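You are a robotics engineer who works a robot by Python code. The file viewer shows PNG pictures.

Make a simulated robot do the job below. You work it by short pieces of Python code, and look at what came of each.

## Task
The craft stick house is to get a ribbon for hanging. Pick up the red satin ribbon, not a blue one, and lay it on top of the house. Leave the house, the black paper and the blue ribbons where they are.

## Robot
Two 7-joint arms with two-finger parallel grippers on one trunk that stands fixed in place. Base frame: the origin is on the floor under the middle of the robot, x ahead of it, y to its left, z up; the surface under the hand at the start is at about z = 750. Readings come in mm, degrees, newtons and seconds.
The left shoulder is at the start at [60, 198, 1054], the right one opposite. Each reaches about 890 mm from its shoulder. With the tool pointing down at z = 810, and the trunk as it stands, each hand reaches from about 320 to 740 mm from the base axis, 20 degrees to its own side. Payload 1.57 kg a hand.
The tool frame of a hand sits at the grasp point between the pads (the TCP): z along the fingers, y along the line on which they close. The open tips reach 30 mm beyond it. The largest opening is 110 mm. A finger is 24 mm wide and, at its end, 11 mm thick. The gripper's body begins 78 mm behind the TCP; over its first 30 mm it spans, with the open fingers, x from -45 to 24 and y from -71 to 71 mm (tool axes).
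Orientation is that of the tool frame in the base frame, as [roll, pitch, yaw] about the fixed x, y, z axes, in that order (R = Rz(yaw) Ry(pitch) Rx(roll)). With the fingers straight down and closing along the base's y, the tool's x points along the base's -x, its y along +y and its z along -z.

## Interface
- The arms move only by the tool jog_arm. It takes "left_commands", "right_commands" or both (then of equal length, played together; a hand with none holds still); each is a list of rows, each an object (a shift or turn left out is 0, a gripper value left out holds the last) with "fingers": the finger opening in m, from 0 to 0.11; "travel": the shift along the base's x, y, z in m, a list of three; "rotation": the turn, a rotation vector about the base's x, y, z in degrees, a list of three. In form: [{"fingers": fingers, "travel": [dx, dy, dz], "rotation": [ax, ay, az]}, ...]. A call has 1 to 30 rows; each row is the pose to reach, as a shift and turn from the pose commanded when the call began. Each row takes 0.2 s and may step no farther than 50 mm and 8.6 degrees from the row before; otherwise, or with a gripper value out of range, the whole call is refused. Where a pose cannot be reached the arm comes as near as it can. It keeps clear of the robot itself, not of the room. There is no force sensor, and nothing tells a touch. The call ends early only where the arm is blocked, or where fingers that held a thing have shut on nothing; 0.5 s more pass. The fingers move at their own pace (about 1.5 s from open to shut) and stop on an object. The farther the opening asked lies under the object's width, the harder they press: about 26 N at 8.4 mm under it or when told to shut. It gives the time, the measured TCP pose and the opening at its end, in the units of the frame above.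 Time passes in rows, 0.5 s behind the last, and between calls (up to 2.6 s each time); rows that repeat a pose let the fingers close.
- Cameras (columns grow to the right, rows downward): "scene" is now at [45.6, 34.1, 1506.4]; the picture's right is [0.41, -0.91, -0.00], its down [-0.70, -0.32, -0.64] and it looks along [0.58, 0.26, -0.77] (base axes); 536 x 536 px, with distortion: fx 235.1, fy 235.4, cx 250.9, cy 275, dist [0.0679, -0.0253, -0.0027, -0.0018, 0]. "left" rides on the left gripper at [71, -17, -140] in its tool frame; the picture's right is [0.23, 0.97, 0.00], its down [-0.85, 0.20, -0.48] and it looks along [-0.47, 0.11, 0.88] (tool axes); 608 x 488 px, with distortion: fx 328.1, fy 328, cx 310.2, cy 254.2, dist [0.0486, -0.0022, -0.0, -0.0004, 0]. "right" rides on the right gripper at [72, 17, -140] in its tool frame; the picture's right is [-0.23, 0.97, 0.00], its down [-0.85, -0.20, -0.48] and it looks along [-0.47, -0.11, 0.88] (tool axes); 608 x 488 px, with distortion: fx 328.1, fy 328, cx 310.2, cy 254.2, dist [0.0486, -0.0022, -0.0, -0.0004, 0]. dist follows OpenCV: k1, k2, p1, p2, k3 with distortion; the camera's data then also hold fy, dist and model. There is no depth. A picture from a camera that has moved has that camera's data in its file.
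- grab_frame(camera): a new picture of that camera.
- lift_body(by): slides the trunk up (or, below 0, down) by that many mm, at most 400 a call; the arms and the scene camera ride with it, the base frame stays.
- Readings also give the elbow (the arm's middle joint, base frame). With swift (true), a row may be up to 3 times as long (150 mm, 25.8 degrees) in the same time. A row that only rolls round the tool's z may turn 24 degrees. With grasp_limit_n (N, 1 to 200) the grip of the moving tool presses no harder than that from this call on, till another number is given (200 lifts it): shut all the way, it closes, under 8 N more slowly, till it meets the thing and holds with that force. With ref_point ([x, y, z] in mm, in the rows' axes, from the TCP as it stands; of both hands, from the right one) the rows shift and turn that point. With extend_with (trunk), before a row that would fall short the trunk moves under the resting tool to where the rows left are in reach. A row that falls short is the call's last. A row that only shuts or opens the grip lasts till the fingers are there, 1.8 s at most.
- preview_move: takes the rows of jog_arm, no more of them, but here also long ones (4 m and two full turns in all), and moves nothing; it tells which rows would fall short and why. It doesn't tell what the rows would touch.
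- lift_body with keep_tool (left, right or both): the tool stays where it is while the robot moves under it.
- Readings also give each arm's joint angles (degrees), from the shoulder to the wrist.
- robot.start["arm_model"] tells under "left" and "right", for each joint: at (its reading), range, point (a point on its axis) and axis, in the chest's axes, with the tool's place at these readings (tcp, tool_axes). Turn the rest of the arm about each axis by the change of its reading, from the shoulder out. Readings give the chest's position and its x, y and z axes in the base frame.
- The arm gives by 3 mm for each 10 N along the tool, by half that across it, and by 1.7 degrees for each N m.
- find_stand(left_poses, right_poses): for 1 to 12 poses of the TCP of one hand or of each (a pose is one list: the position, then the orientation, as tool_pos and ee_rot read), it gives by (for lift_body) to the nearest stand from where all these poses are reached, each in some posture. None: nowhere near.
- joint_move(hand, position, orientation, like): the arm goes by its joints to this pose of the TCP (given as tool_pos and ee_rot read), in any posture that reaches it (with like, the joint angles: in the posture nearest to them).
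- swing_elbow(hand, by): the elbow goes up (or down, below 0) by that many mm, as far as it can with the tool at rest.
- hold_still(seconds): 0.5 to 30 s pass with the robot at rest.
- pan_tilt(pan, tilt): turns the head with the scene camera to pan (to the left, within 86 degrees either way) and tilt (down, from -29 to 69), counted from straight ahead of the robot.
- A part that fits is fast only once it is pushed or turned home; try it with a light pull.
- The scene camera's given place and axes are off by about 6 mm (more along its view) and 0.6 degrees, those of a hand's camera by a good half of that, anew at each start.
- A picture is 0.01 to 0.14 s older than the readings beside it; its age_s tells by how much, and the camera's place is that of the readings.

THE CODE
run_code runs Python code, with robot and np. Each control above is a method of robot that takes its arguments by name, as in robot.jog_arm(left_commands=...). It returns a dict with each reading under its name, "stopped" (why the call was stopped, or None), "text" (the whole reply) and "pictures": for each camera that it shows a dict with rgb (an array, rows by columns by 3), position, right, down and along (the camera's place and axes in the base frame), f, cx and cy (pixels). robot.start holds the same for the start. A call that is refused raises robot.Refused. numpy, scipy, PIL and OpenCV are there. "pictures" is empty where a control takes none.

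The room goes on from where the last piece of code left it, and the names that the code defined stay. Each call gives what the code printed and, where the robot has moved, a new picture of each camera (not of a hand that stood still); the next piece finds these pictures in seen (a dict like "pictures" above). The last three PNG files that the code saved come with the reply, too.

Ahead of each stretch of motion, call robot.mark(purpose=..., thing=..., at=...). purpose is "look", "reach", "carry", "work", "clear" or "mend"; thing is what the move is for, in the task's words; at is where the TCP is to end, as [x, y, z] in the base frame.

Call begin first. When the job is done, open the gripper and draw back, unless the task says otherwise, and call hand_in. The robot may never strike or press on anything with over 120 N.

Request:
begin()

```text
The code runs in /workdir/runs/start0.
clock: 0.0
left_tool_pos: [454.9, 255.0, 1037.6]
left_ee_rot: [-180.0, -0.2, 180.0]
left_opening: 110.1
left_joint angles: [-2.9, 5.3, 0.8, 102.9, -20.9, 74.1, 9.9]
left_elbow: [123.4, 299.5, 1340.3]
right_tool_pos: [509.1, -64.6, 1019.8]
right_ee_rot: [-180.0, -0.1, -180.0]
right_opening: 109.8
right_joint angles: [-39.1, 27.7, -20.4, 88.5, -9.9, 72.6, 23.9]
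right_elbow: [205.1, -195.1, 1327.6]
trunk travel left (down, up): [-502.0, 88.0]
chest position: [1.4, 1.5, 1053.8]
chest axes: [[1.0, 0.0, -0.0016], [0.0, 1.0, -0.0005], [0.0016, 0.0005, 1.0]]
head pan, tilt: [24.4, 50.4]
at 0 s; pictures: scene, right, left
```

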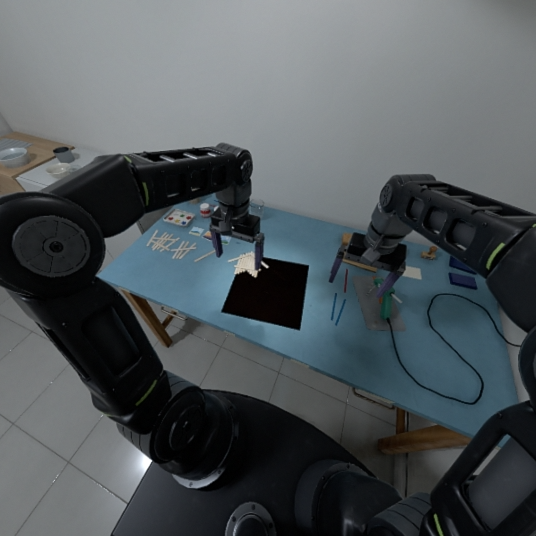

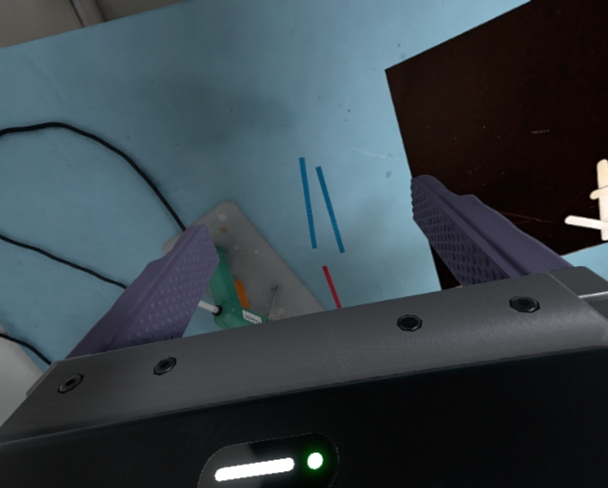

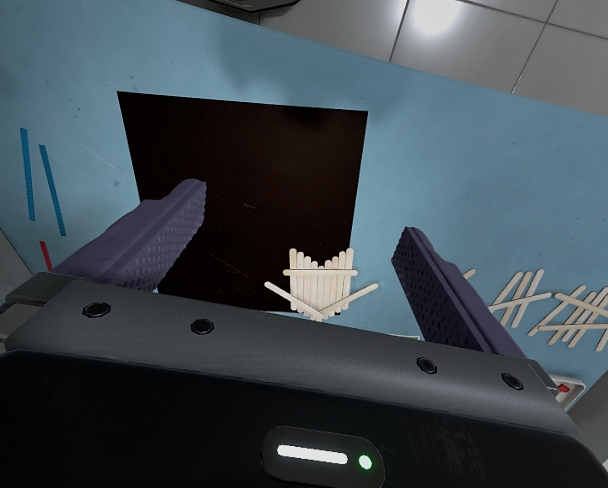

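```python
import cv2
from PIL import Image
S=robot.start
P=S['pictures']
for k,v in P.items():
    print(k,{a:b for a,b in v.items() if a!='rgb'})
def crop(pic,box,s,name):
    im=Image.fromarray(pic['rgb']).crop(box)
    im=im.resize((im.width*s,im.height*s),Image.BICUBIC); im.save(name)
crop(P['scene'],(200,210,420,350),5,'a.png')
crop(P['left'],(240,220,400,340),6,'b.png')
crop(P['right'],(260,130,400,330),5,'c.png')
print(S['arm_model'])
```

```text
scene {'position': array([  45.6,   34.1, 1506.4]), 'right': array([ 4.134e-01, -9.105e-01, -2.000e-04]), 'down': array([-0.7023, -0.3188, -0.6365]), 'along': array([ 0.5795,  0.2632, -0.7713]), 'f': 235.1, 'cx': 250.9, 'cy': 275.0, 'fy': 235.4, 'dist': array([ 0.0679, -0.0253, -0.0027, -0.0018,  0.    ]), 'model': 'radial', 'age_s': 0.039}
right {'position': array([ 437.1,  -48. , 1160.5]), 'right': array([ 0.2257,  0.9742, -0.0014]), 'down': array([ 0.8557, -0.1976,  0.4781]), 'along': array([ 0.4656, -0.1091, -0.8783]), 'f': 328.1, 'cx': 310.2, 'cy': 254.2, 'fy': 328.0, 'dist': array([ 0.0486, -0.0022, -0.    , -0.0004,  0.    ]), 'model': 'radial', 'age_s': 0.019}
left {'position': array([ 384.1,  238. , 1176.7]), 'right': array([-2.275e-01,  9.737e-01, -1.000e-04]), 'down': array([0.8556, 0.2   , 0.4773]), 'along': array([ 0.4649,  0.1085, -0.8787]), 'f': 328.1, 'cx': 310.2, 'cy': 254.2, 'fy': 328.0, 'dist': array([ 0.0486, -0.0022, -0.    , -0.0004,  0.    ]), 'model': 'radial', 'age_s': 0.027}
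{'left': {'at': [-2.93, 5.34, 0.81, 102.92, -20.92, 74.12, 9.94], 'range': [[-129.0, 129.0], [-84.0, 118.0], [-147.0, 147.0], [2.0, 147.0], [-164.0, 164.0], [-81.0, 81.0], [-172.0, 172.0]], 'point': [[58.6, 143.0, -150.2], [58.4, 197.9, 0.4], [66.8, 229.0, 87.0], [122.4, 298.1, 286.8], [235.3, 291.4, 290.1], [451.2, 253.7, 228.3], [451.4, 253.7, 158.3]], 'axis': [[-0.0015, 0.3424, 0.9396], [0.0516, 0.9383, -0.3419], [-0.0915, -0.3365, -0.9373], [0.0657, 0.9371, -0.3428], [-0.948, 0.1658, 0.2716], [0.1725, 0.985, 0.0009], [-0.0021, -0.0005, 1.0]], 'slides': [False, False, False, False, False, False, False], 'tcp': [451.7, 253.8, -14.7], 'tool_axes': [[-1.0, -0.0001, -0.0021], [-0.0001, 1.0, 0.0005], [0.0021, 0.0005, -1.0]]}, 'right': {'at': [-39.13, 27.75, -20.42, 88.46, -9.87, 72.64, 23.87], 'range': [[-129.0, 129.0], [-84.0, 118.0], [-147.0, 147.0], [2.0, 147.0], [-164.0, 164.0], [-81.0, 81.0], [-172.0, 172.0]], 'point': [[58.6, -143.9, -150.3], [58.4, -199.0, 0.2], [91.6, -201.6, 86.4], [200.3, -193.6, 275.9], [306.1, -153.6, 278.1], [505.1, -65.6, 210.5], [505.2, -65.6, 140.5]], 'axis': [[0.0015, 0.3434, -0.9392], [-0.6315, 0.7286, 0.2654], [0.3597, -0.028, 0.9327], [-0.3521, 0.9216, 0.1635], [0.8735, 0.3863, -0.2964], [-0.4045, 0.9145, -0.0002], [0.002, 0.0007, -1.0]], 'slides': [False, False, False, False, False, False, False], 'tcp': [505.6, -65.4, -32.5], 'tool_axes': [[-1.0, 0.0001, -0.002], [0.0001, 1.0, 0.0007], [0.002, 0.0007, -1.0]]}}
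at 0 s; pictures: a.png, b.png, c.png
```

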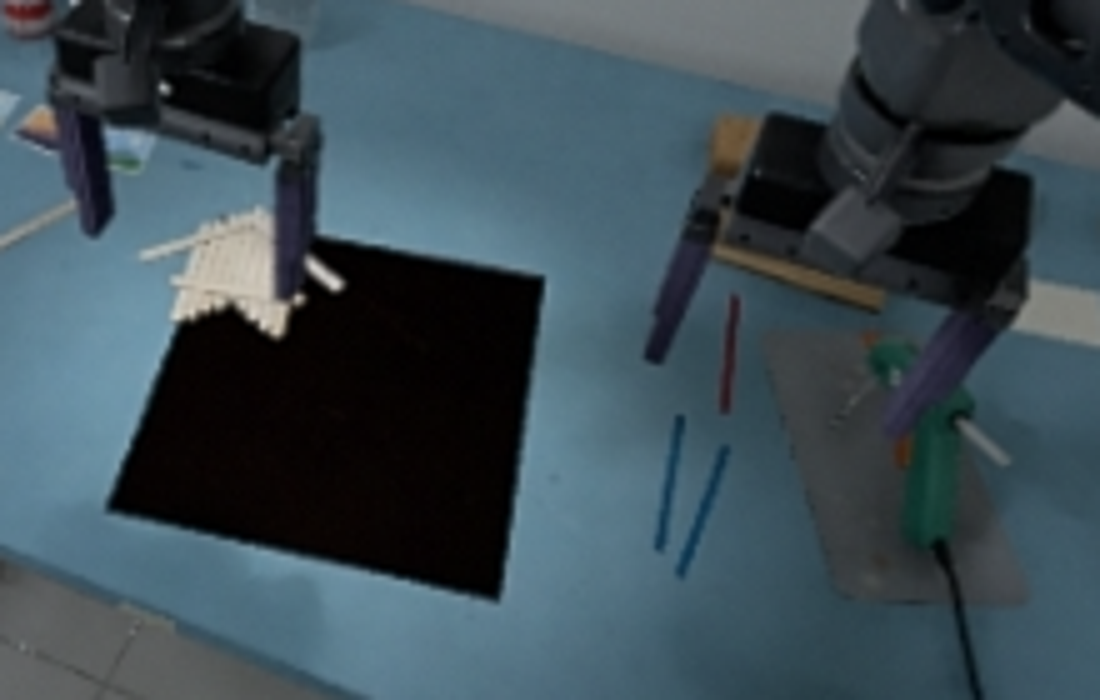

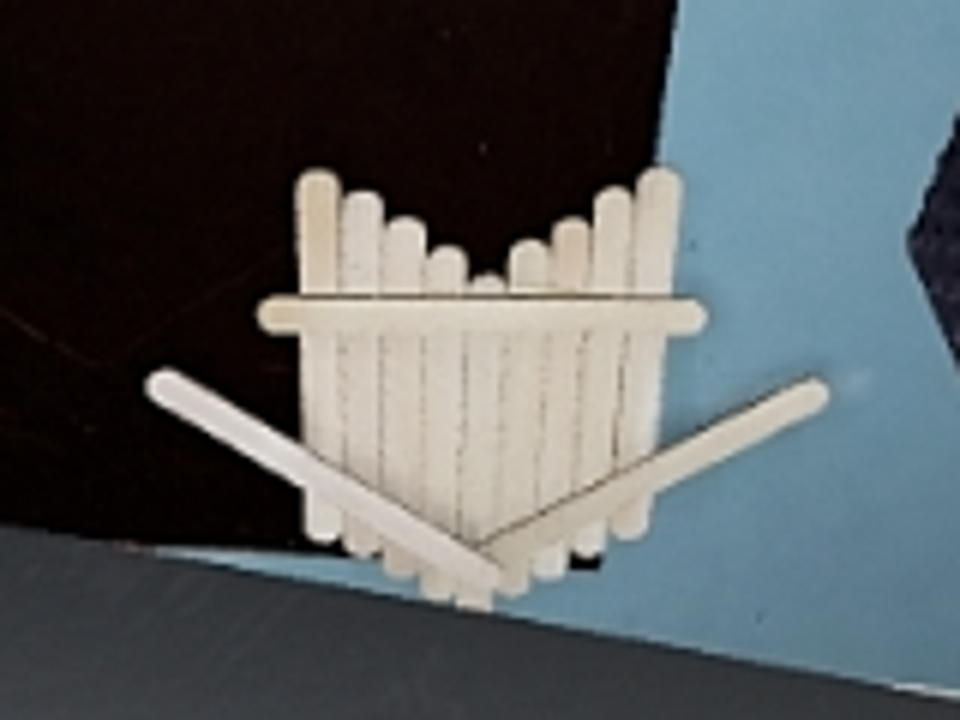

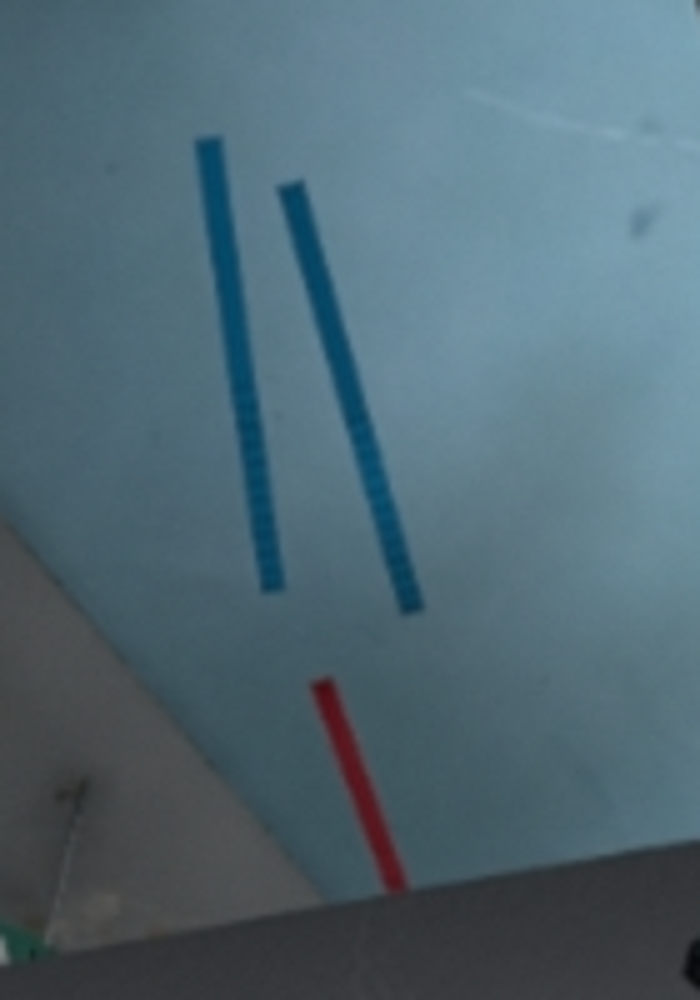

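```python
def ray(p,u,v):
    K=np.array([[p['f'],0,p['cx']],[0,p['fy'],p['cy']],[0,0,1]])
    x,y=cv2.undistortPoints(np.array([[[u,v]]],float),K,np.array(p['dist'],float))[0,0]
    d=x*np.array(p['right'])+y*np.array(p['down'])+np.array(p['along'])
    return np.array(p['position'],float),d/np.linalg.norm(d)
def bp(p,u,v,z=750):
    o,d=ray(p,u,v); return o+d*(z-o[2])/d[2]
def tri(obs):
    A=np.zeros((3,3));b=np.zeros(3);R=[]
    for p,u,v in obs:
        o,d=ray(p,u,v);M=np.eye(3)-np.outer(d,d);A+=M;b+=M@o;R.append((M,o))
    X=np.linalg.solve(A,b)
    return X,[round(float(np.linalg.norm(M@(X-o))),1) for M,o in R]
def proj(p,X):
    K=np.array([[p['f'],0,p['cx']],[0,p['fy'],p['cy']],[0,0,1]])
    R=np.array([p['right'],p['down'],p['along']]);Y=(np.atleast_2d(X)-p['position'])@R.T
    return cv2.projectPoints(Y.astype(float),np.zeros(3),np.zeros(3),K,np.array(p['dist'],float))[0][:,0]
np.set_printoptions(precision=1,suppress=True)
sc=lambda x,y:(200+x/5-.5,210+y/5-.5)
rc=lambda x,y:(260+x/5-.5,130+y/5-.5)
lc=lambda x,y:(240+x/6-.5,220+y/6-.5)
for n,a,b in [('red near',sc(725,413),rc(322,680)),('b1 near',sc(681,577),rc(209,138)),('b1 far',sc(726,446),rc(273,592)),('b2 near',sc(660,551),rc(290,183)),('b2 far',sc(680,415),rc(413,612))]:
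    print(n,bp(P['scene'],*a),bp(P['right'],*b),tri([(P['scene'],*a),(P['right'],*b)]))
print('red far',bp(P['scene'],*sc(735,295)), bp(P['right'],*rc(398,890)))
for n,a in [('cross L',lc(260,316)),('cross R',lc(707,316)),('apex',lc(475,605)),('eave',lc(147,380)),('eave2',lc(829,390)),('bot1',lc(318,169)),('bot2',lc(660,167)),('notch',lc(488,275))]:
    print(n,bp(P['left'],*a,z=753))
crop(P['left'],(0,80,160,290),5,'a.png')
crop(P['right'],(360,0,608,300),4,'b.png')
```

```text
red near [685.8 -76.6 750. ] [677.4 -83.8 750. ] (array([664.6, -77.4, 773.7]), [4.5, 4.5])
b1 near [529.7 -74.4 750. ] [520.6 -79.1 750. ] (array([517.1, -74.6, 769.1]), [3.0, 3.0])
b1 far [654.9 -82.9 750. ] [646.1 -91.4 750. ] (array([634.3, -83.9, 774.7]), [4.9, 4.9])
b2 near [544.1 -56.8 750. ] [535.6 -62.1 750. ] (array([532.3, -58.1, 766.8]), [3.5, 3.5])
b2 far [669.5 -45.4 750. ] [661.3 -54.1 750. ] (array([655.7, -48.9, 764. ]), [5.3, 5.3])
red far [812.9 -61.6 750. ] [757.1 -76.4 750. ]
cross L [647.8 257.  753. ]
cross R [622.2 366.8 753. ]
apex [725.8 332.1 753. ]
eave [673.4 232.4 753. ]
eave2 [636.4 403.8 753. ]
bot1 [603.6 262.8 753. ]
bot2 [584.2 343.3 753. ]
notch [623.1 310.1 753. ]
at 0 s; pictures: a.png, b.png
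```

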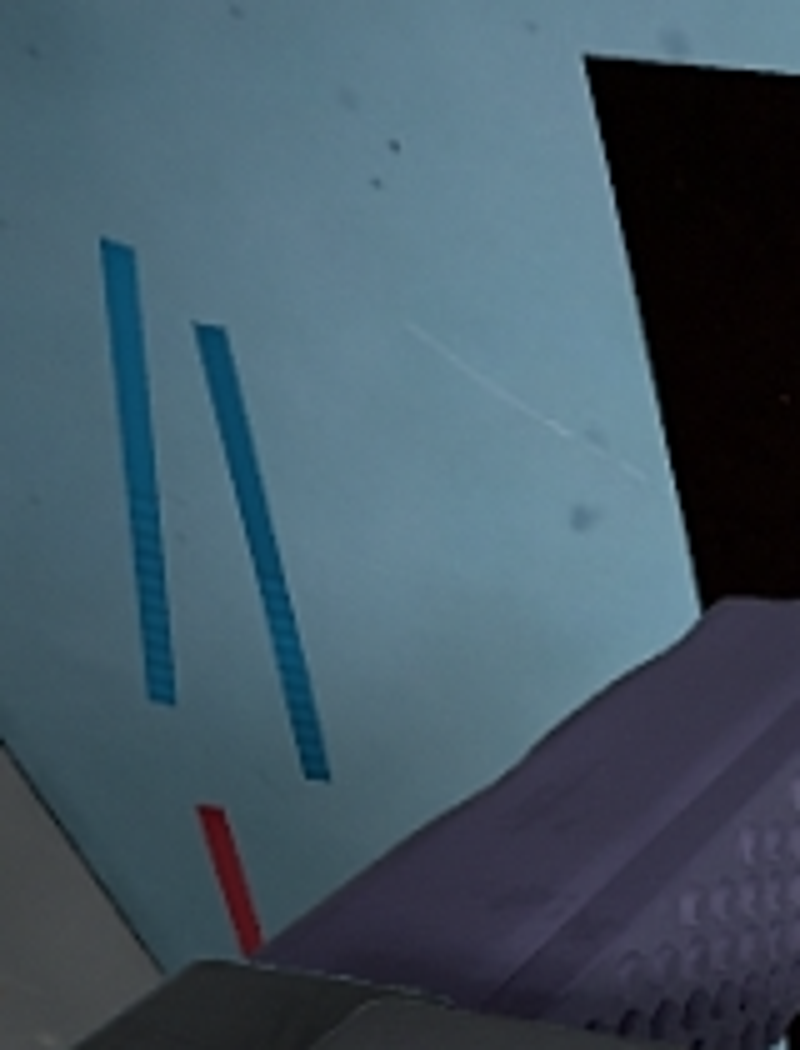

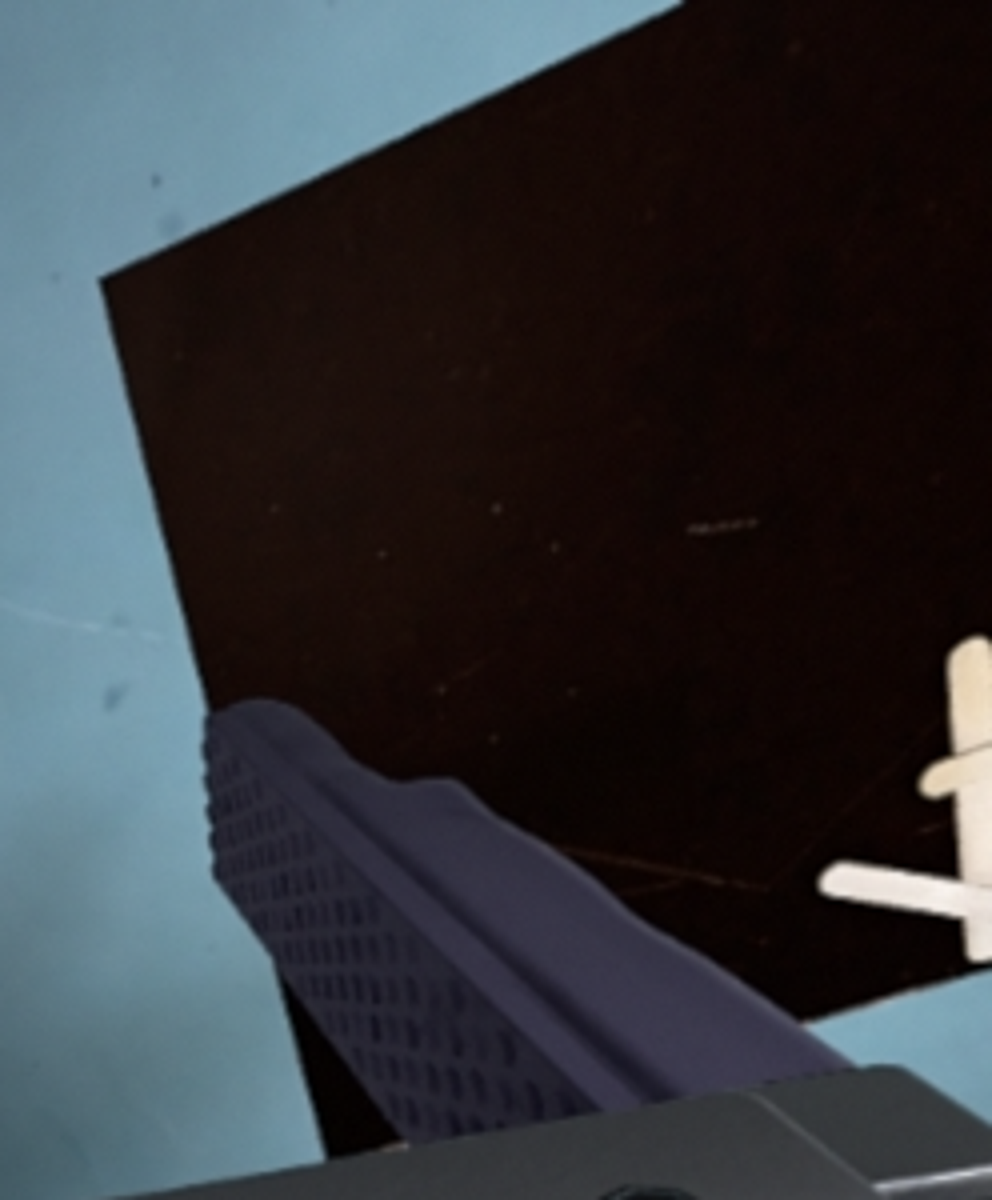

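```python
l2=lambda x,y:(x/5-.5,80+y/5-.5)
r2=lambda x,y:(360+x/4-.5,y/4-.5)
for n,a,b in [('red near',l2(210,805),rc(322,680)),('b1 near',l2(117,243),rc(209,138)),('b1 far',l2(162,703),rc(273,592)),('b2 near',l2(209,324),rc(290,183)),('b2 far',l2(318,781),rc(413,612)),('corner',l2(583,55),r2(100,280)),('spot',l2(394,146),r2(155,181)),('eave',lc(147,380),r2(819,880)),('cross',lc(260,316),r2(920,783)),('bot1',lc(318,169),r2(974,635))]:
    print(n,bp(P['left'],*a),bp(P['right'],*b),tri([(P['left'],*a),(P['right'],*b)]))
print(robot.find_stand(right_poses=[[742,-77,780,180,0,186],[665,320,790,180,0,193]])['text'])
print(robot.find_stand(left_poses=[[742,-77,780,180,0,186],[665,320,790,180,0,193]])['text'])
```

```text
red near [674.4 -81.9 750. ] [677.4 -83.8 750. ] (array([677.6, -84.2, 747.3]), [1.2, 1.2])
b1 near [521.7 -79.4 750. ] [520.6 -79.1 750. ] (array([520.9, -78.9, 750.7]), [0.5, 0.5])
b1 far [644.5 -89.4 750. ] [646.1 -91.4 750. ] (array([646.9, -91.7, 747.1]), [0.6, 0.6])
b2 near [536.1 -62.3 750. ] [535.6 -62.1 750. ] (array([535.8, -62.1, 750.3]), [0.2, 0.2])
b2 far [659.9 -52.9 750. ] [661.3 -54.1 750. ] (array([661.6, -54.2, 748.3]), [0.5, 0.5])
corner [453.3  27.  750. ] [452.2  30.1 750. ] (array([452.3,  29.2, 754.6]), [0.3, 0.3])
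spot [483.6 -15.7 750. ] [433.6  46.3 750. ] (array([448.9,  31.2, 835.2]), [15.2, 15.2])
eave [675.4 232.4 750. ] [679.2 237.6 750. ] (array([673.7, 232.7, 755.8]), [1.8, 1.8])
cross [649.7 257.2 750. ] [651.5 262.7 750. ] (array([646.8, 257. , 756.8]), [1.1, 1.1])
bot1 [605.2 263.  750. ] [606.5 269.6 750. ] (array([602. , 262.7, 758.3]), [1.0, 1.0])
by: None
by: None
at 0 s; pictures: scene
```

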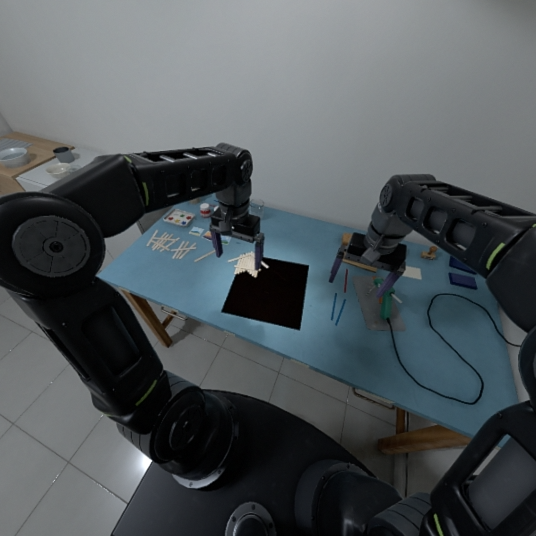

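```python
from scipy.spatial.transform import Rotation as Ro
R0=np.diag([-1.,1,-1])
def Rt(yaw,tilt): # lean the fingers forward by tilt about the closing axis, then yaw
    return Ro.from_euler('z',yaw,degrees=True).as_matrix()@Ro.from_euler('y',-tilt,degrees=True).as_matrix()@R0
def rpy(R): return list(map(float,Ro.from_matrix(R).as_euler('xyz',degrees=True)))
print(Rt(6,25).round(2).tolist())
for t in (15,20,25,30,35,40):
    for x in (705,725):
        print(t,x,robot.find_stand(left_poses=[[x,-79,780]+rpy(Rt(5.5,t)),[x,-79,850]+rpy(Rt(5.5,t)),[660,318,790]+rpy(Rt(13,t))])['text'])
crop(P['left'],(370,210,530,370),6,'a.png')
crop(P['left'],(60,160,220,310),6,'b.png')
```

```text
[[-0.9, -0.1, 0.42], [-0.09, 0.99, 0.04], [-0.42, 0.0, -0.91]]
15 705 by: None
15 725 by: None
20 705 by: None
20 725 by: None
25 705 by: None
25 725 by: None
30 705 by: None
30 725 by: None
35 705 by: None
35 725 by: None
40 705 by: None
40 725 by: None
at 0 s; pictures: scene, a.png, b.png
```

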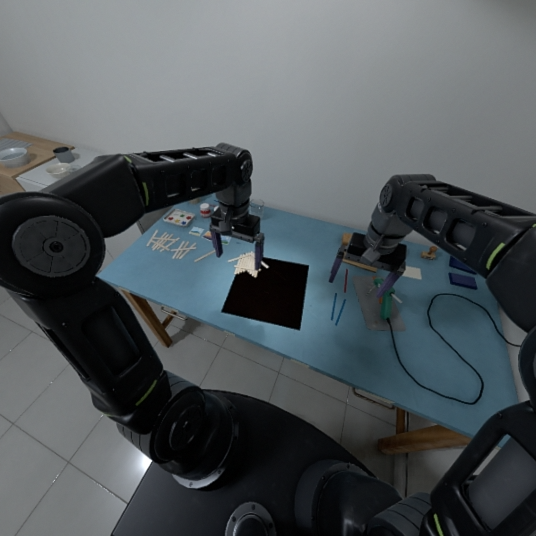

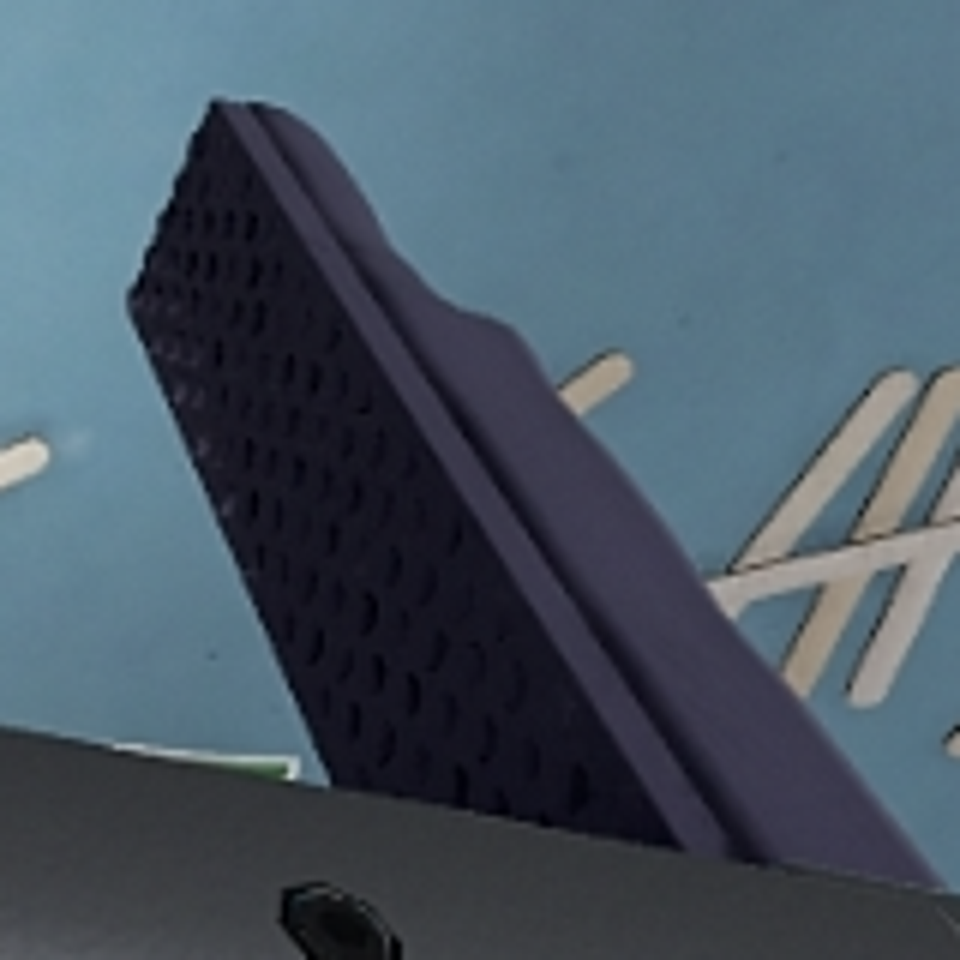

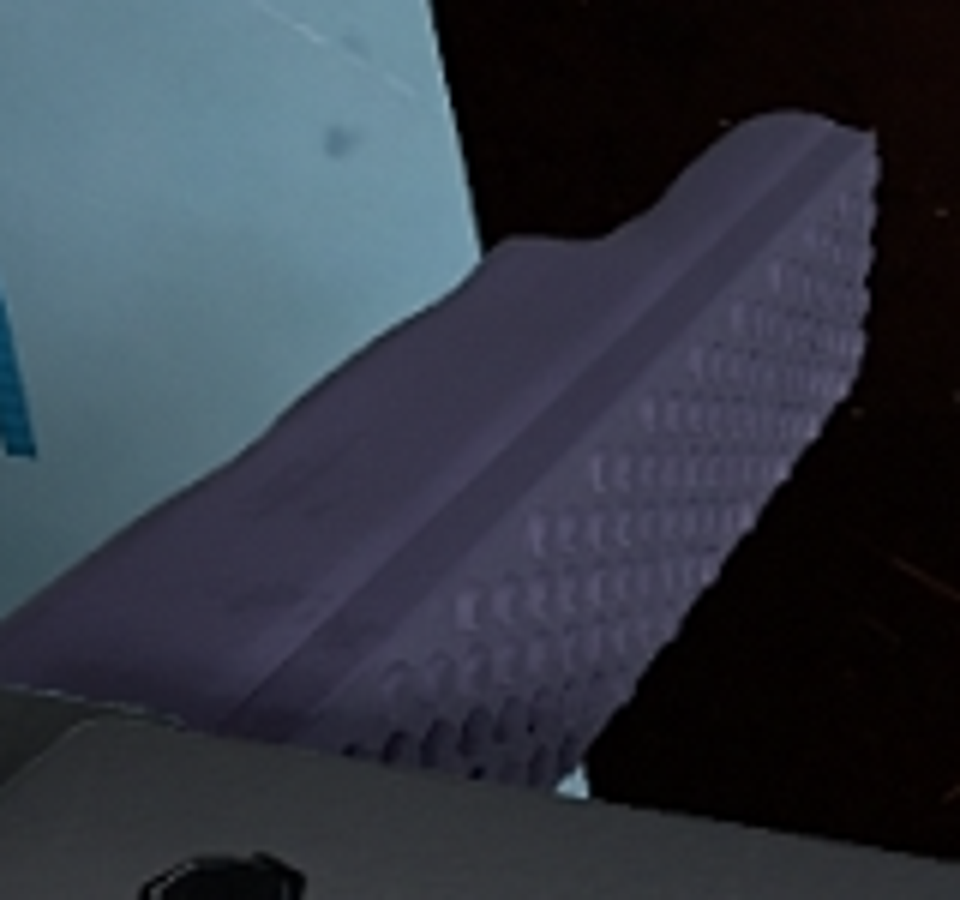

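```python
from scipy.optimize import least_squares
AM=S['arm_model']
def fk(hand,q,dz=0):
    m=AM[hand];R=np.eye(3);t=np.zeros(3);pts=[]
    for i in range(7):
        a=np.array(m['axis'][i]);a=a/np.linalg.norm(a);p=np.array(m['point'][i])
        pts.append(R@p+t)
        Ri=Ro.from_rotvec(a*np.radians(q[i]-m['at'][i])).as_matrix()
        t=R@(p-Ri@p)+t;R=R@Ri
    C=np.array(S['chest axes']).T;c=np.array(S['chest position'])+[0,0,dz]
    return C@(R@np.array(m['tcp'])+t)+c, C@R@np.array(m['tool_axes']).T, np.array(pts)@C.T+c
def ik(hand,X,R,dz=None,q0=None):
    m=AM[hand];rg=np.array(m['range']);q0=np.array(m['at'] if q0 is None else q0)
    def f(v):
        p,Rr,_=fk(hand,v[:7],v[7] if dz is None else dz)
        return np.r_[p-X,300*Ro.from_matrix(Rr@R.T).as_rotvec(),0.002*(v[:7]-q0),0.002*v[7]]
    s=least_squares(f,np.r_[q0,0],bounds=(np.r_[rg[:,0],-500],np.r_[rg[:,1],88]),max_nfev=60)
    return round(np.linalg.norm(s.fun[:6]),1),s.x
print(fk('left',AM['left']['at'])[0])
for h,X,yaw in (('left',[705,-80,780],5.5),('right',[730,-78,780],5.5),('right',[660,315,790],13),('right',[660,315,790],40)):
    for t in (0,15,30,45):
        print(h,X,yaw,t,ik(h,np.array(X),Rt(yaw,t)), robot.find_stand(**{h+'_poses':[X+rpy(Rt(yaw,t))]})['text'])
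```

```text
[ 453.1  255.3 1038.3]
left [705, -80, 780] 5.5 0 (np.float64(43.6), array([-21.3,  91.2,   6.7,  12.8, -25.7,  79.2,  31.6, -32. ])) by: None
left [705, -80, 780] 5.5 15 (np.float64(1.4), array([-24. ,  92. ,   6.2,  12.8, -33.4,  71.9,  36. , -39.4])) by: None
left [705, -80, 780] 5.5 30 (np.float64(0.0), array([-29.1,  74.5,  -5.7,  56.2, -44.9,  40.1,  61.3, -18.5])) by: None
left [705, -80, 780] 5.5 45 (np.float64(0.0), array([-42.3,  71. , -22. ,  72.3, -63. ,  25.5,  92.1, -42.7])) by: None
right [730, -78, 780] 5.5 0 (np.float64(26.2), array([-11.7,  87.1, -18.9,  12.8,  -0.8,  80.7,   4.7, -31.4])) by: None
right [730, -78, 780] 5.5 15 (np.float64(0.0), array([-15.2,  72.7, -15.1,  46.8,  -8.3,  50. ,   8.7,  -8.5])) by: None
right [730, -78, 780] 5.5 30 (np.float64(0.0), array([-20.2,  63. , -18.9,  72.2, -14.8,  20.7,  17.1,  -9.7])) by: 0.0
right [730, -78, 780] 5.5 45 (np.float64(0.0), array([-32.7,  59.4, -33.3,  88.2, -24.9,  -2.8,  36. , -49. ])) by: 0.0
right [660, 315, 790] 13 0 (np.float64(110.8), array([-39.5,  96.2,  -6.6,  12.8,  -9. ,  70.8,  28.5, -27.4])) by: None
right [660, 315, 790] 13 15 (np.float64(68.7), array([-41.8,  96.8,  -7.6,  12.8, -15.5,  63.2,  32.3, -39. ])) by: None
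right [660, 315, 790] 13 30 (np.float64(29.7), array([-44.8,  97.5, -12.6,  12.8, -19.8,  55.8,  38.2, -59.6])) by: None
right [660, 315, 790] 13 45 (np.float64(0.0), array([-49.3,  99.3, -23.4,  22.7, -25.9,  39.7,  54.1, -29.6])) by: None
right [660, 315, 790] 40 0 (np.float64(110.8), array([-39.1,  96.2,  -3.2,  12.8, -12.6,  70.9,   1.9, -27.4])) by: None
right [660, 315, 790] 40 15 (np.float64(62.9), array([-39.6,  96.3,  -7.1,  12.8,  -8.8,  61.7,   1.6, -39. ])) by: None
right [660, 315, 790] 40 30 (np.float64(16.9), array([-39.5,  96.3,  -5.9,  12.8, -10.6,  52.1,   2. , -57.6])) by: None
right [660, 315, 790] 40 45 (np.float64(0.0), array([-40.4,  86.8,  -8.5,  44.7, -16.7,  16.8,  10.9, -14. ])) by: None
at 0 s; pictures: scene
```

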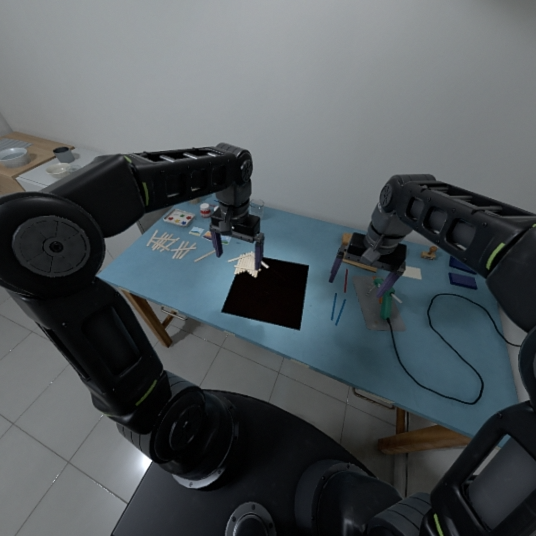

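```python
cur={h:(np.array(S[h+'_tool_pos'],float),Ro.from_euler('xyz',S[h+'_ee_rot'],degrees=True).as_matrix()) for h in ('left','right')}
def row(h,X,R,f=None):
    p0,R0_=cur[h]
    r={'travel':[float(v) for v in (np.array(X)-p0)/1000],'rotation':[float(v) for v in Ro.from_matrix(R@R0_.T).as_rotvec(degrees=True)]}
    if f is not None: r['fingers']=float(f)/1000
    return r
for t in (20,30,40):
  for x in (700,735):
    print('L',t,x,robot.preview_move(left_commands=[row('left',[600,150,950],Rt(0,10)),row('left',[x,-79,840],Rt(5.5,t)),row('left',[x,-79,780],Rt(5.5,t))],right_commands=[row('right',[450,-330,1020],R0)]*3)['text'])
for t in (10,15,20,25):
    print('R',t,robot.preview_move(right_commands=[row('right',[730,-79,840],Rt(5.5,t)),row('right',[730,-79,780],Rt(5.5,t))])['text'])
for t,yaw in ((40,40),(45,30),(50,13),(55,13),(55,40)):
    print('Rh',t,yaw,robot.preview_move(right_commands=[row('right',[700,-79,860],Rt(5.5,25)),row('right',[650,312,840],Rt(yaw,t)),row('right',[650,312,790],Rt(yaw,t))],left_commands=[row('left',[400,520,1040],R0)]*3)['text'])
```

```text
L 20 700 every row is in reach
L 20 735 left hand would fall short: row 2, 3 (row 2: the arm is stretched; short by 13.0 mm and 0.0 degrees; no clear posture reaches the last pose from here; with extend_with the robot looks for a place from which the rows are in reach)
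L 30 700 every row is in reach
L 30 735 every row is in reach
L 40 700 every row is in reach
L 40 735 every row is in reach
R 10 every row is in reach
R 15 every row is in reach
R 20 every row is in reach
R 25 every row is in reach
Rh 40 40 every row is in reach
Rh 45 30 every row is in reach
Rh 50 13 every row is in reach
Rh 55 13 every row is in reach
Rh 55 40 every row is in reach
at 0 s; pictures: scene
```

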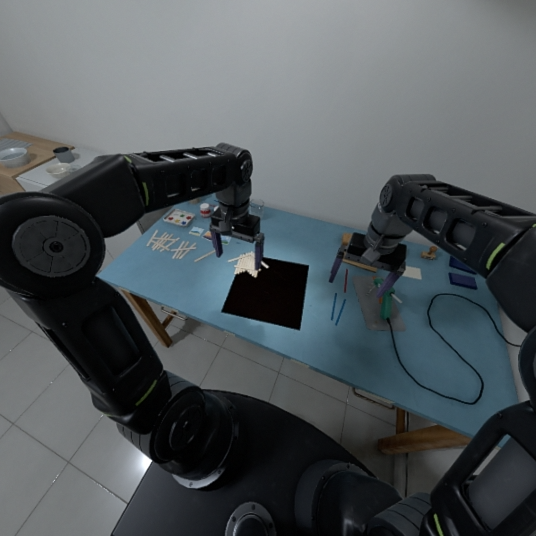

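```python
pL,RL=cur['left']
fa=lambda x,y:(370+x/6-.5,210+y/6-.5); fb=lambda x,y:(60+x/6-.5,160+y/6-.5)
for uv,yy in ((fa(215,100),55),(fa(127,300),55),(fa(680,850),55),(fa(330,785),55),(fb(875,132),-55),(fb(860,370),-55),(fb(285,738),-55),(fb(555,790),-55)):
    o,d=ray(P['left'],*uv);o=RL.T@(o-pL);d=RL.T@d
    print(np.array(uv),o+d*(yy-o[1])/d[1], o+d*(30-o[2])/d[2])
print(proj(P['left'],np.array([pL+RL@np.array(v) for v in ([12,55,30],[-12,55,30],[12,-55,30],[-12,-55,30])])))
def ease(n):
    s=np.arange(1,n+1)/n; return s*s*(3-2*s)
def slerp(Ra,Rb,s): return Ro.from_rotvec(Ro.from_matrix(Rb@Ra.T).as_rotvec()*s).as_matrix()@Ra
def bez(pts,s):
    pts=[np.array(p,float) for p in pts]
    while len(pts)>1: pts=[a*(1-s)+b*s for a,b in zip(pts,pts[1:])]
    return pts[0]
Rg=Rt(5.5,24); pre=np.array([695,-82,835.])
N=18
Lp=[(bez([pL,[660,-60,960],pre],s),slerp(RL,Rg,s),110-(110-34)*min(1,s*1.3)) for s in ease(N)]
pR,RR=cur['right']; aside=np.array([440,-310,1020.])
sr=list(ease(10))+[1]*(N-10)
Rp=[(bez([pR,aside],s),RR,None) for s in sr]
print(max(np.linalg.norm(a[0]-b[0]) for a,b in zip(Lp,Lp[1:])))
print(robot.preview_move(left_commands=[row('left',*a) for a in Lp]+[row('left',[703,-81,780],Rg)],right_commands=[row('right',*a) for a in Rp+Rp[-1:]])['text'])
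```

```text
[405.3 226.2] [ 7.6 55.  38.5] [10.7 51.5 30. ]
[390.7 259.5] [-16.4  55.   40.1] [-11.5  50.9  30. ]
[482.8 351.2] [  7.   55.  -59.7] [-65.7 136.5  30. ]
[424.5 340.3] [-17.3  55.  -29.8] [-66.   94.5  30. ]
[205.3 181.5] [ 16.5 -55.   13.9] [ 10.7 -59.   30. ]
[202.8 221.2] [ -4.7 -55.   15.1] [-12.1 -58.7  30. ]
[107.  282.5] [ 16.  -55.  -70.8] [ -65.8 -111.2   30. ]
[152.  291.2] [ -5.3 -55.  -44.9] [-66.4 -85.3  30. ]
[[412.1 225.4]
 [396.8 261.7]
 [213.4 181. ]
 [209.6 222.5]]
44.568960209462674
every row is in reach
at 0 s; pictures: scene
```

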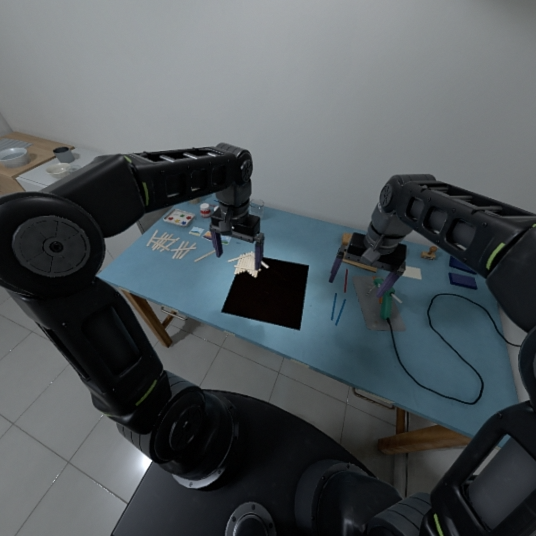

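```python
def go(L=None,Rr=None,**kw):
    a={}
    if L: a['left_commands']=[row('left',*x) for x in L]
    if Rr: a['right_commands']=[row('right',*x) for x in Rr]
    r=robot.jog_arm(**a,**kw)
    if L: cur['left']=(np.array(L[-1][0],float),L[-1][1])
    if Rr: cur['right']=(np.array(Rr[-1][0],float),Rr[-1][1])
    print(r['text'],r['stopped']); print('cmd',cur['left'][0],np.array(rpy(cur['left'][1])))
    return r
robot.mark(purpose='reach',thing='red satin ribbon',at=[float(v) for v in pre])
r1=go(Lp,Rp)
```

```text
clock: 4.7
left_tool_pos: [696.9, -83.7, 834.8]
left_ee_rot: [179.6, 23.9, -174.9]
left_opening: 33.7
left_joint angles: [-28.5, 71.7, -3.0, 52.3, -36.9, 49.6, 51.6]
left_elbow: [329.1, 84.6, 1163.5]
right_tool_pos: [440.5, -311.5, 1021.5]
right_ee_rot: [-180.0, -0.1, -180.0]
right_opening: 109.8
right_joint angles: [-24.4, 2.8, -30.3, 105.5, -19.7, 71.0, 0.4]
right_elbow: [109.9, -300.0, 1343.4]
left joints allow a turn about the tool's z of: [230.0, -140.0]
right joints allow a turn about the tool's z of: [170.0, -170.0]
trunk travel left (down, up): [-502.0, 88.0]
chest position: [1.9, -1.7, 1053.6]
chest axes: [[1.0, 0.0, -0.0019], [0.0, 1.0, 0.0011], [0.0019, -0.0011, 1.0]]
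head pan, tilt: [24.4, 50.4] None
cmd [695. -82. 835.] [ 180.    24.  -174.5]
at 5 s; pictures: scene, right, left
```

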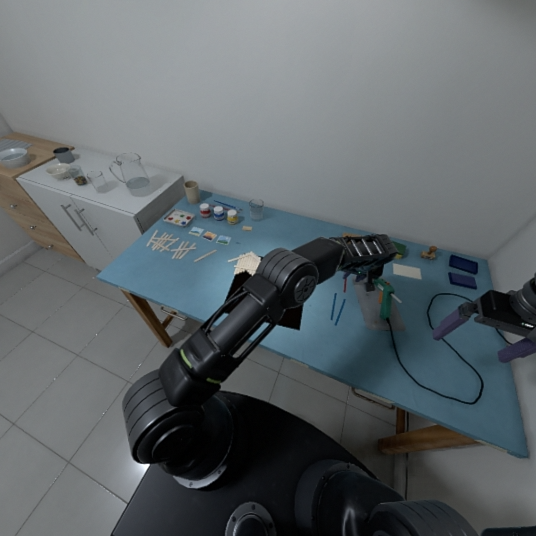

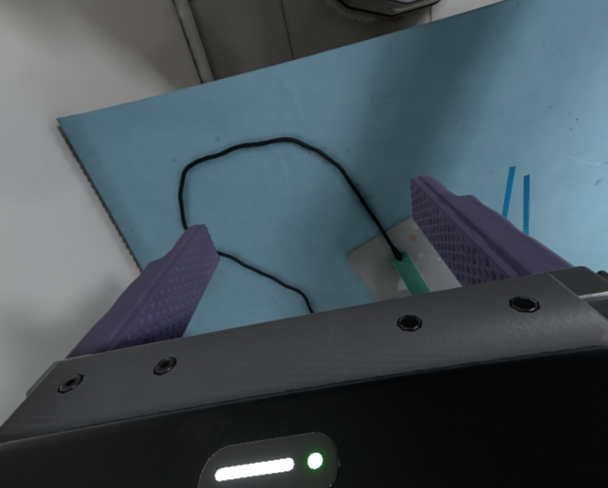

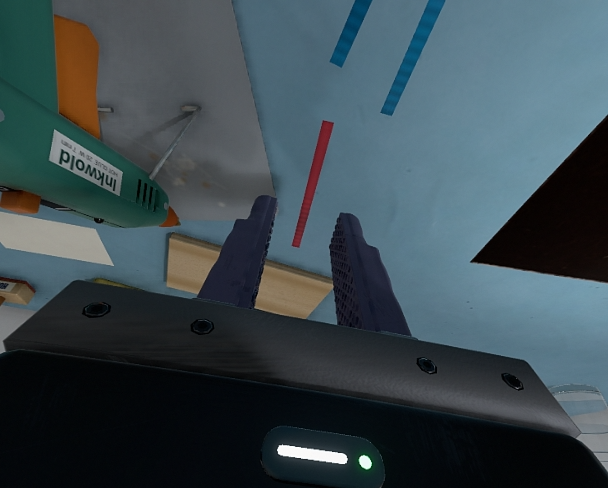

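```python
P1=dict(seen)
crop(P1['left'],(240,40,420,260),5,'a.png')
crop(P1['left'],(240,180,390,300),7,'b.png')
def ends(pic,box,col):
    x0,y0,x1,y1=box;s=6
    im=cv2.resize(pic['rgb'][y0:y1,x0:x1],None,fx=s,fy=s,interpolation=cv2.INTER_CUBIC).astype(float)
    k=(im[...,0]-im[...,1]) 
    m=(k>(np.median(k)+np.percentile(k,99))/2).astype(np.uint8)
    n,l,st,_=cv2.connectedComponentsWithStats(m);i=1+np.argmax(st[1:,4])
    c=max(cv2.findContours((l==i).astype(np.uint8),0,1)[0],key=len)[:,0]
    uv=(c+.5)/s-.5+[x0,y0]
    W=np.array([bp(pic,*p)[:2] for p in uv],np.float32)
    return cv2.minAreaRect(W)
rr=ends(P1['left'],(285,112,340,255),0);print(rr,cv2.boxPoints(rr))
print(P1['left']['position'])
```

```text
((739.2669677734375, -77.9876708984375), (122.52605438232422, 6.982730388641357), 5.811875820159912) [[678.  -80.7]
 [678.7 -87.7]
 [800.6 -75.3]
 [799.9 -68.3]]
[ 575.  -110.8  933.8]
at 5 s; pictures: a.png, b.png
```

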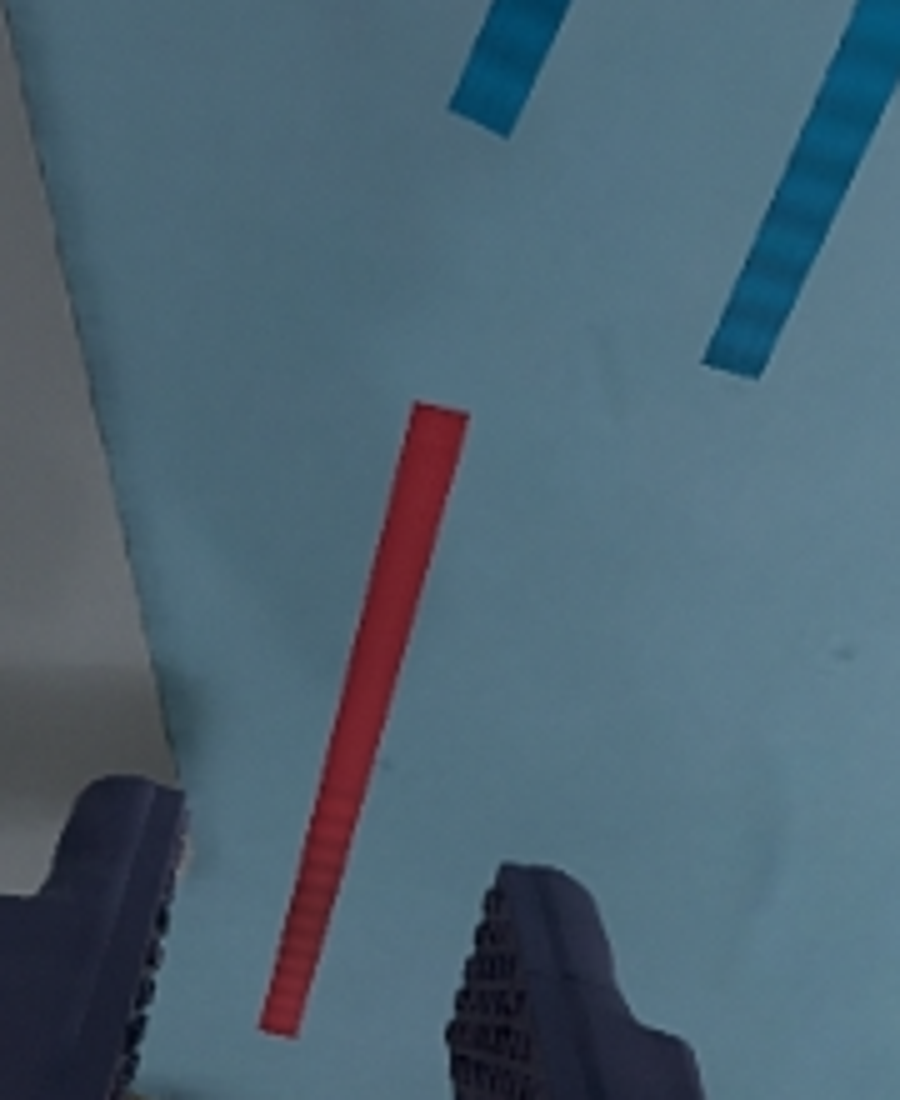

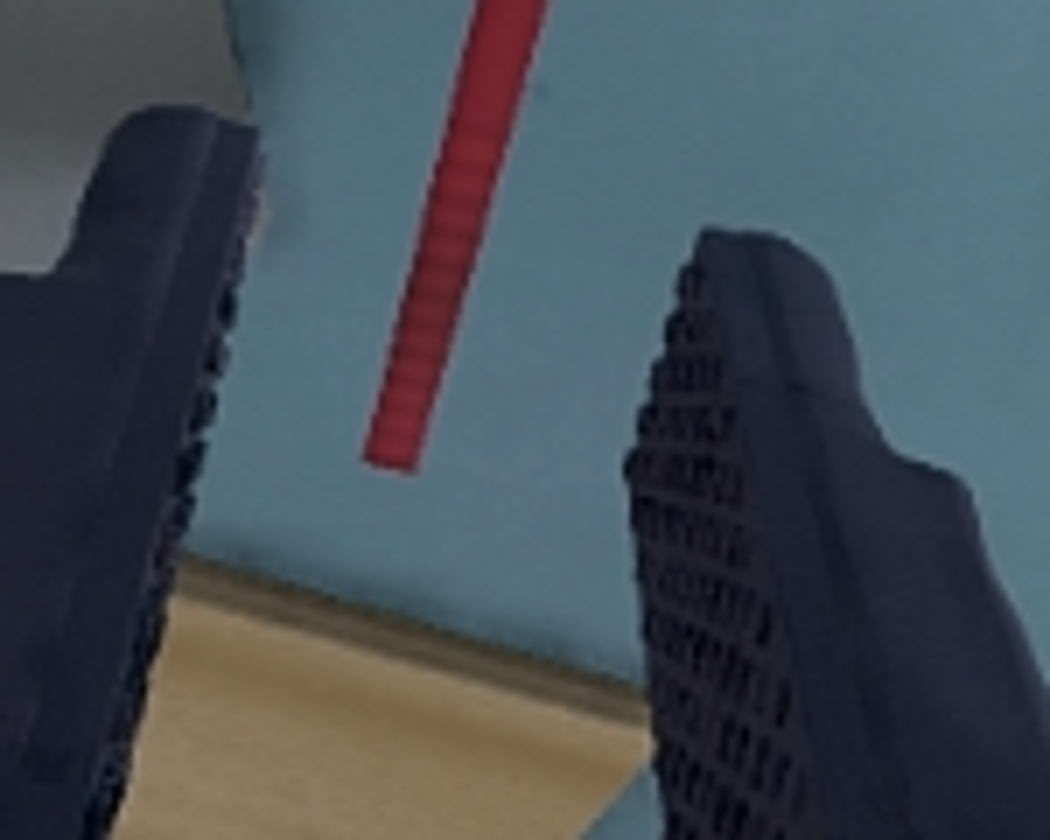

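```python
def meas(r,h='left'): return np.array(r[h+'_tool_pos'],float),Ro.from_euler('xyz',r[h+'_ee_rot'],degrees=True).as_matrix()
pm,Rm=meas(r1)
for x,y in ((258,128),(702,230)):
    o,d=ray(P1['left'],240+x/7-.5,180+y/7-.5);o=Rm.T@(o-pm);d=Rm.T@d;print(o+d*(30-o[2])/d[2])
Rg2=Rt(6.1,24)
g=np.array([697.,-77.2,787.])
robot.mark(purpose='reach',thing='red satin ribbon',at=[698,-78,781])
p0,Ra=cur['left']
r2=go([(bez([p0,g],s),slerp(Ra,Rg2,s),34-14*s) for s in ease(6)])
crop(r2['pictures']['left'] if 'left' in r2['pictures'] else robot.grab_frame(camera='left')['pictures']['left'],(230,120,400,320),5,'a.png')
```

```text
[ 12.  -19.9  30. ]
[11.7 15.8 30. ]
clock: 6.7
left_tool_pos: [695.1, -79.5, 787.1]
left_ee_rot: [179.7, 24.4, -173.7]
left_opening: 19.5
left_joint angles: [-28.0, 75.8, -5.1, 53.0, -37.6, 44.6, 54.9]
left_elbow: [333.7, 78.5, 1139.4]
right_tool_pos: [440.6, -311.4, 1021.4]
right_ee_rot: [-180.0, -0.1, -180.0]
right_opening: 109.8
right_joint angles: [-24.4, 2.9, -30.3, 105.5, -19.6, 71.0, 0.4]
right_elbow: [109.9, -300.0, 1343.4]
left joints allow a turn about the tool's z of: [230.0, -140.0]
trunk travel left (down, up): [-502.0, 88.0]
chest position: [1.9, -1.7, 1053.7]
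chest axes: [[1.0, 0.0, -0.0019], [0.0, 1.0, 0.0011], [0.0019, -0.0011, 1.0]]
head pan, tilt: [24.4, 50.4] None
cmd [697.  -77.2 787. ] [-180.    24.  -173.9]
at 7 s; pictures: scene, left, a.png
```

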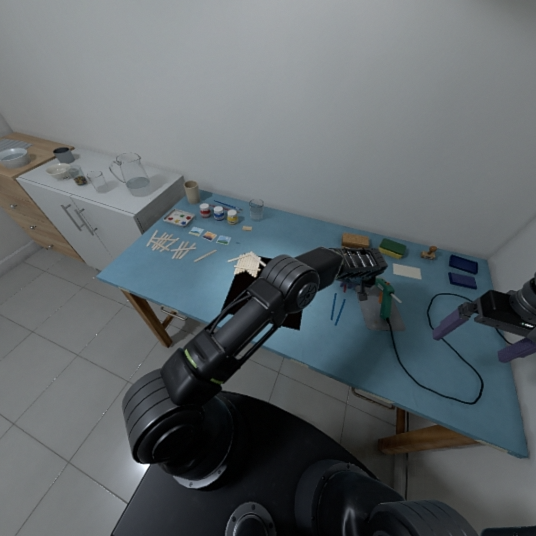

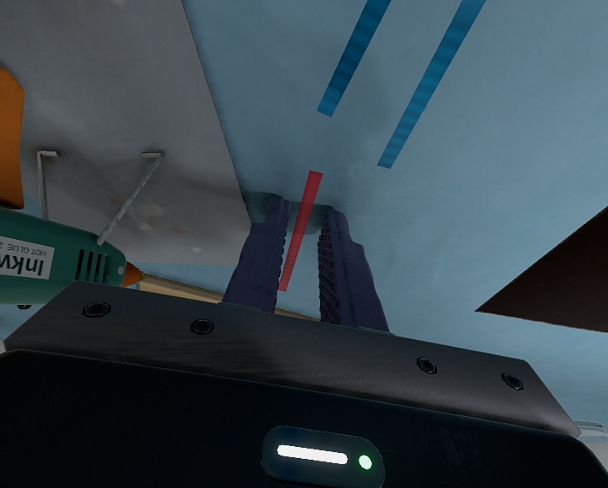

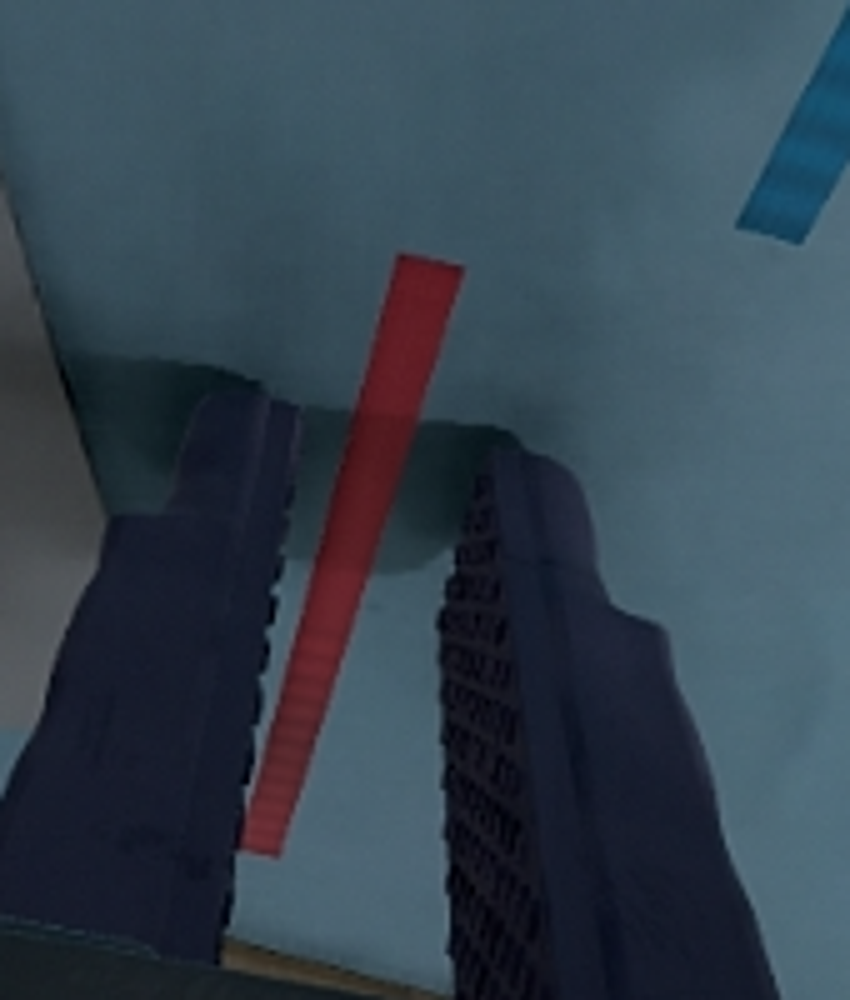

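```python
P2=dict(seen)
c1=lambda x,y:(240+x/5-.5,40+y/5-.5); c2=lambda x,y:(230+x/5-.5,120+y/5-.5)
for a,b in (((415,401),(398,254)),((470,413),(466,267)),((258,1030),(238,850)),((297,1039),(280,858)),((702,363),(736,227)),((759,380),(803,246))):
    print(tri([(P1['left'],*c1(*a)),(P2['left'],*c2(*b))]),bp(P1['left'],*c1(*a)),bp(P2['left'],*c2(*b)))
pm,Rm=meas(r2)
for x,y in ((299,405),(497,447)):
    o,d=ray(P2['left'],*c2(x,y));o=Rm.T@(o-pm);d=Rm.T@d;t=o+d*(30-o[2])/d[2];print(t,pm+Rm@t)
print(pm+Rm@[12,0,30])
```

```text
(array([669.8, -89.5, 765.5]), [0.0, 0.0]) [678.6 -87.5 750. ] [681.9 -87.  750. ]
(array([669.6, -83.2, 764.5]), [0.1, 0.1]) [677.8 -80.9 750. ] [680.8 -80.  750. ]
(array([788.8, -76.9, 759.5]), [0.4, 0.4]) [800.5 -75.4 750. ] [804.8 -74.1 750. ]
(array([789.5, -70.1, 758.7]), [0.2, 0.2]) [800.2 -68.3 750. ] [804.1 -67.3 750. ]
(array([655.8, -62.7, 765.5]), [0.2, 0.2]) [663.1 -58.  750. ] [666.2 -57.  750. ]
(array([655.8, -56.1, 764.8]), [0.2, 0.2]) [662.8 -51.  750. ] [665.7 -49.9 750. ]
[  9.1 -12.9  30. ] [700.6 -91.7 755.9]
[ 9.4  9.3 30. ] [697.9 -69.7 756. ]
[696.5 -79.2 754.8]
at 7 s; pictures: none, as the robot has not moved
```

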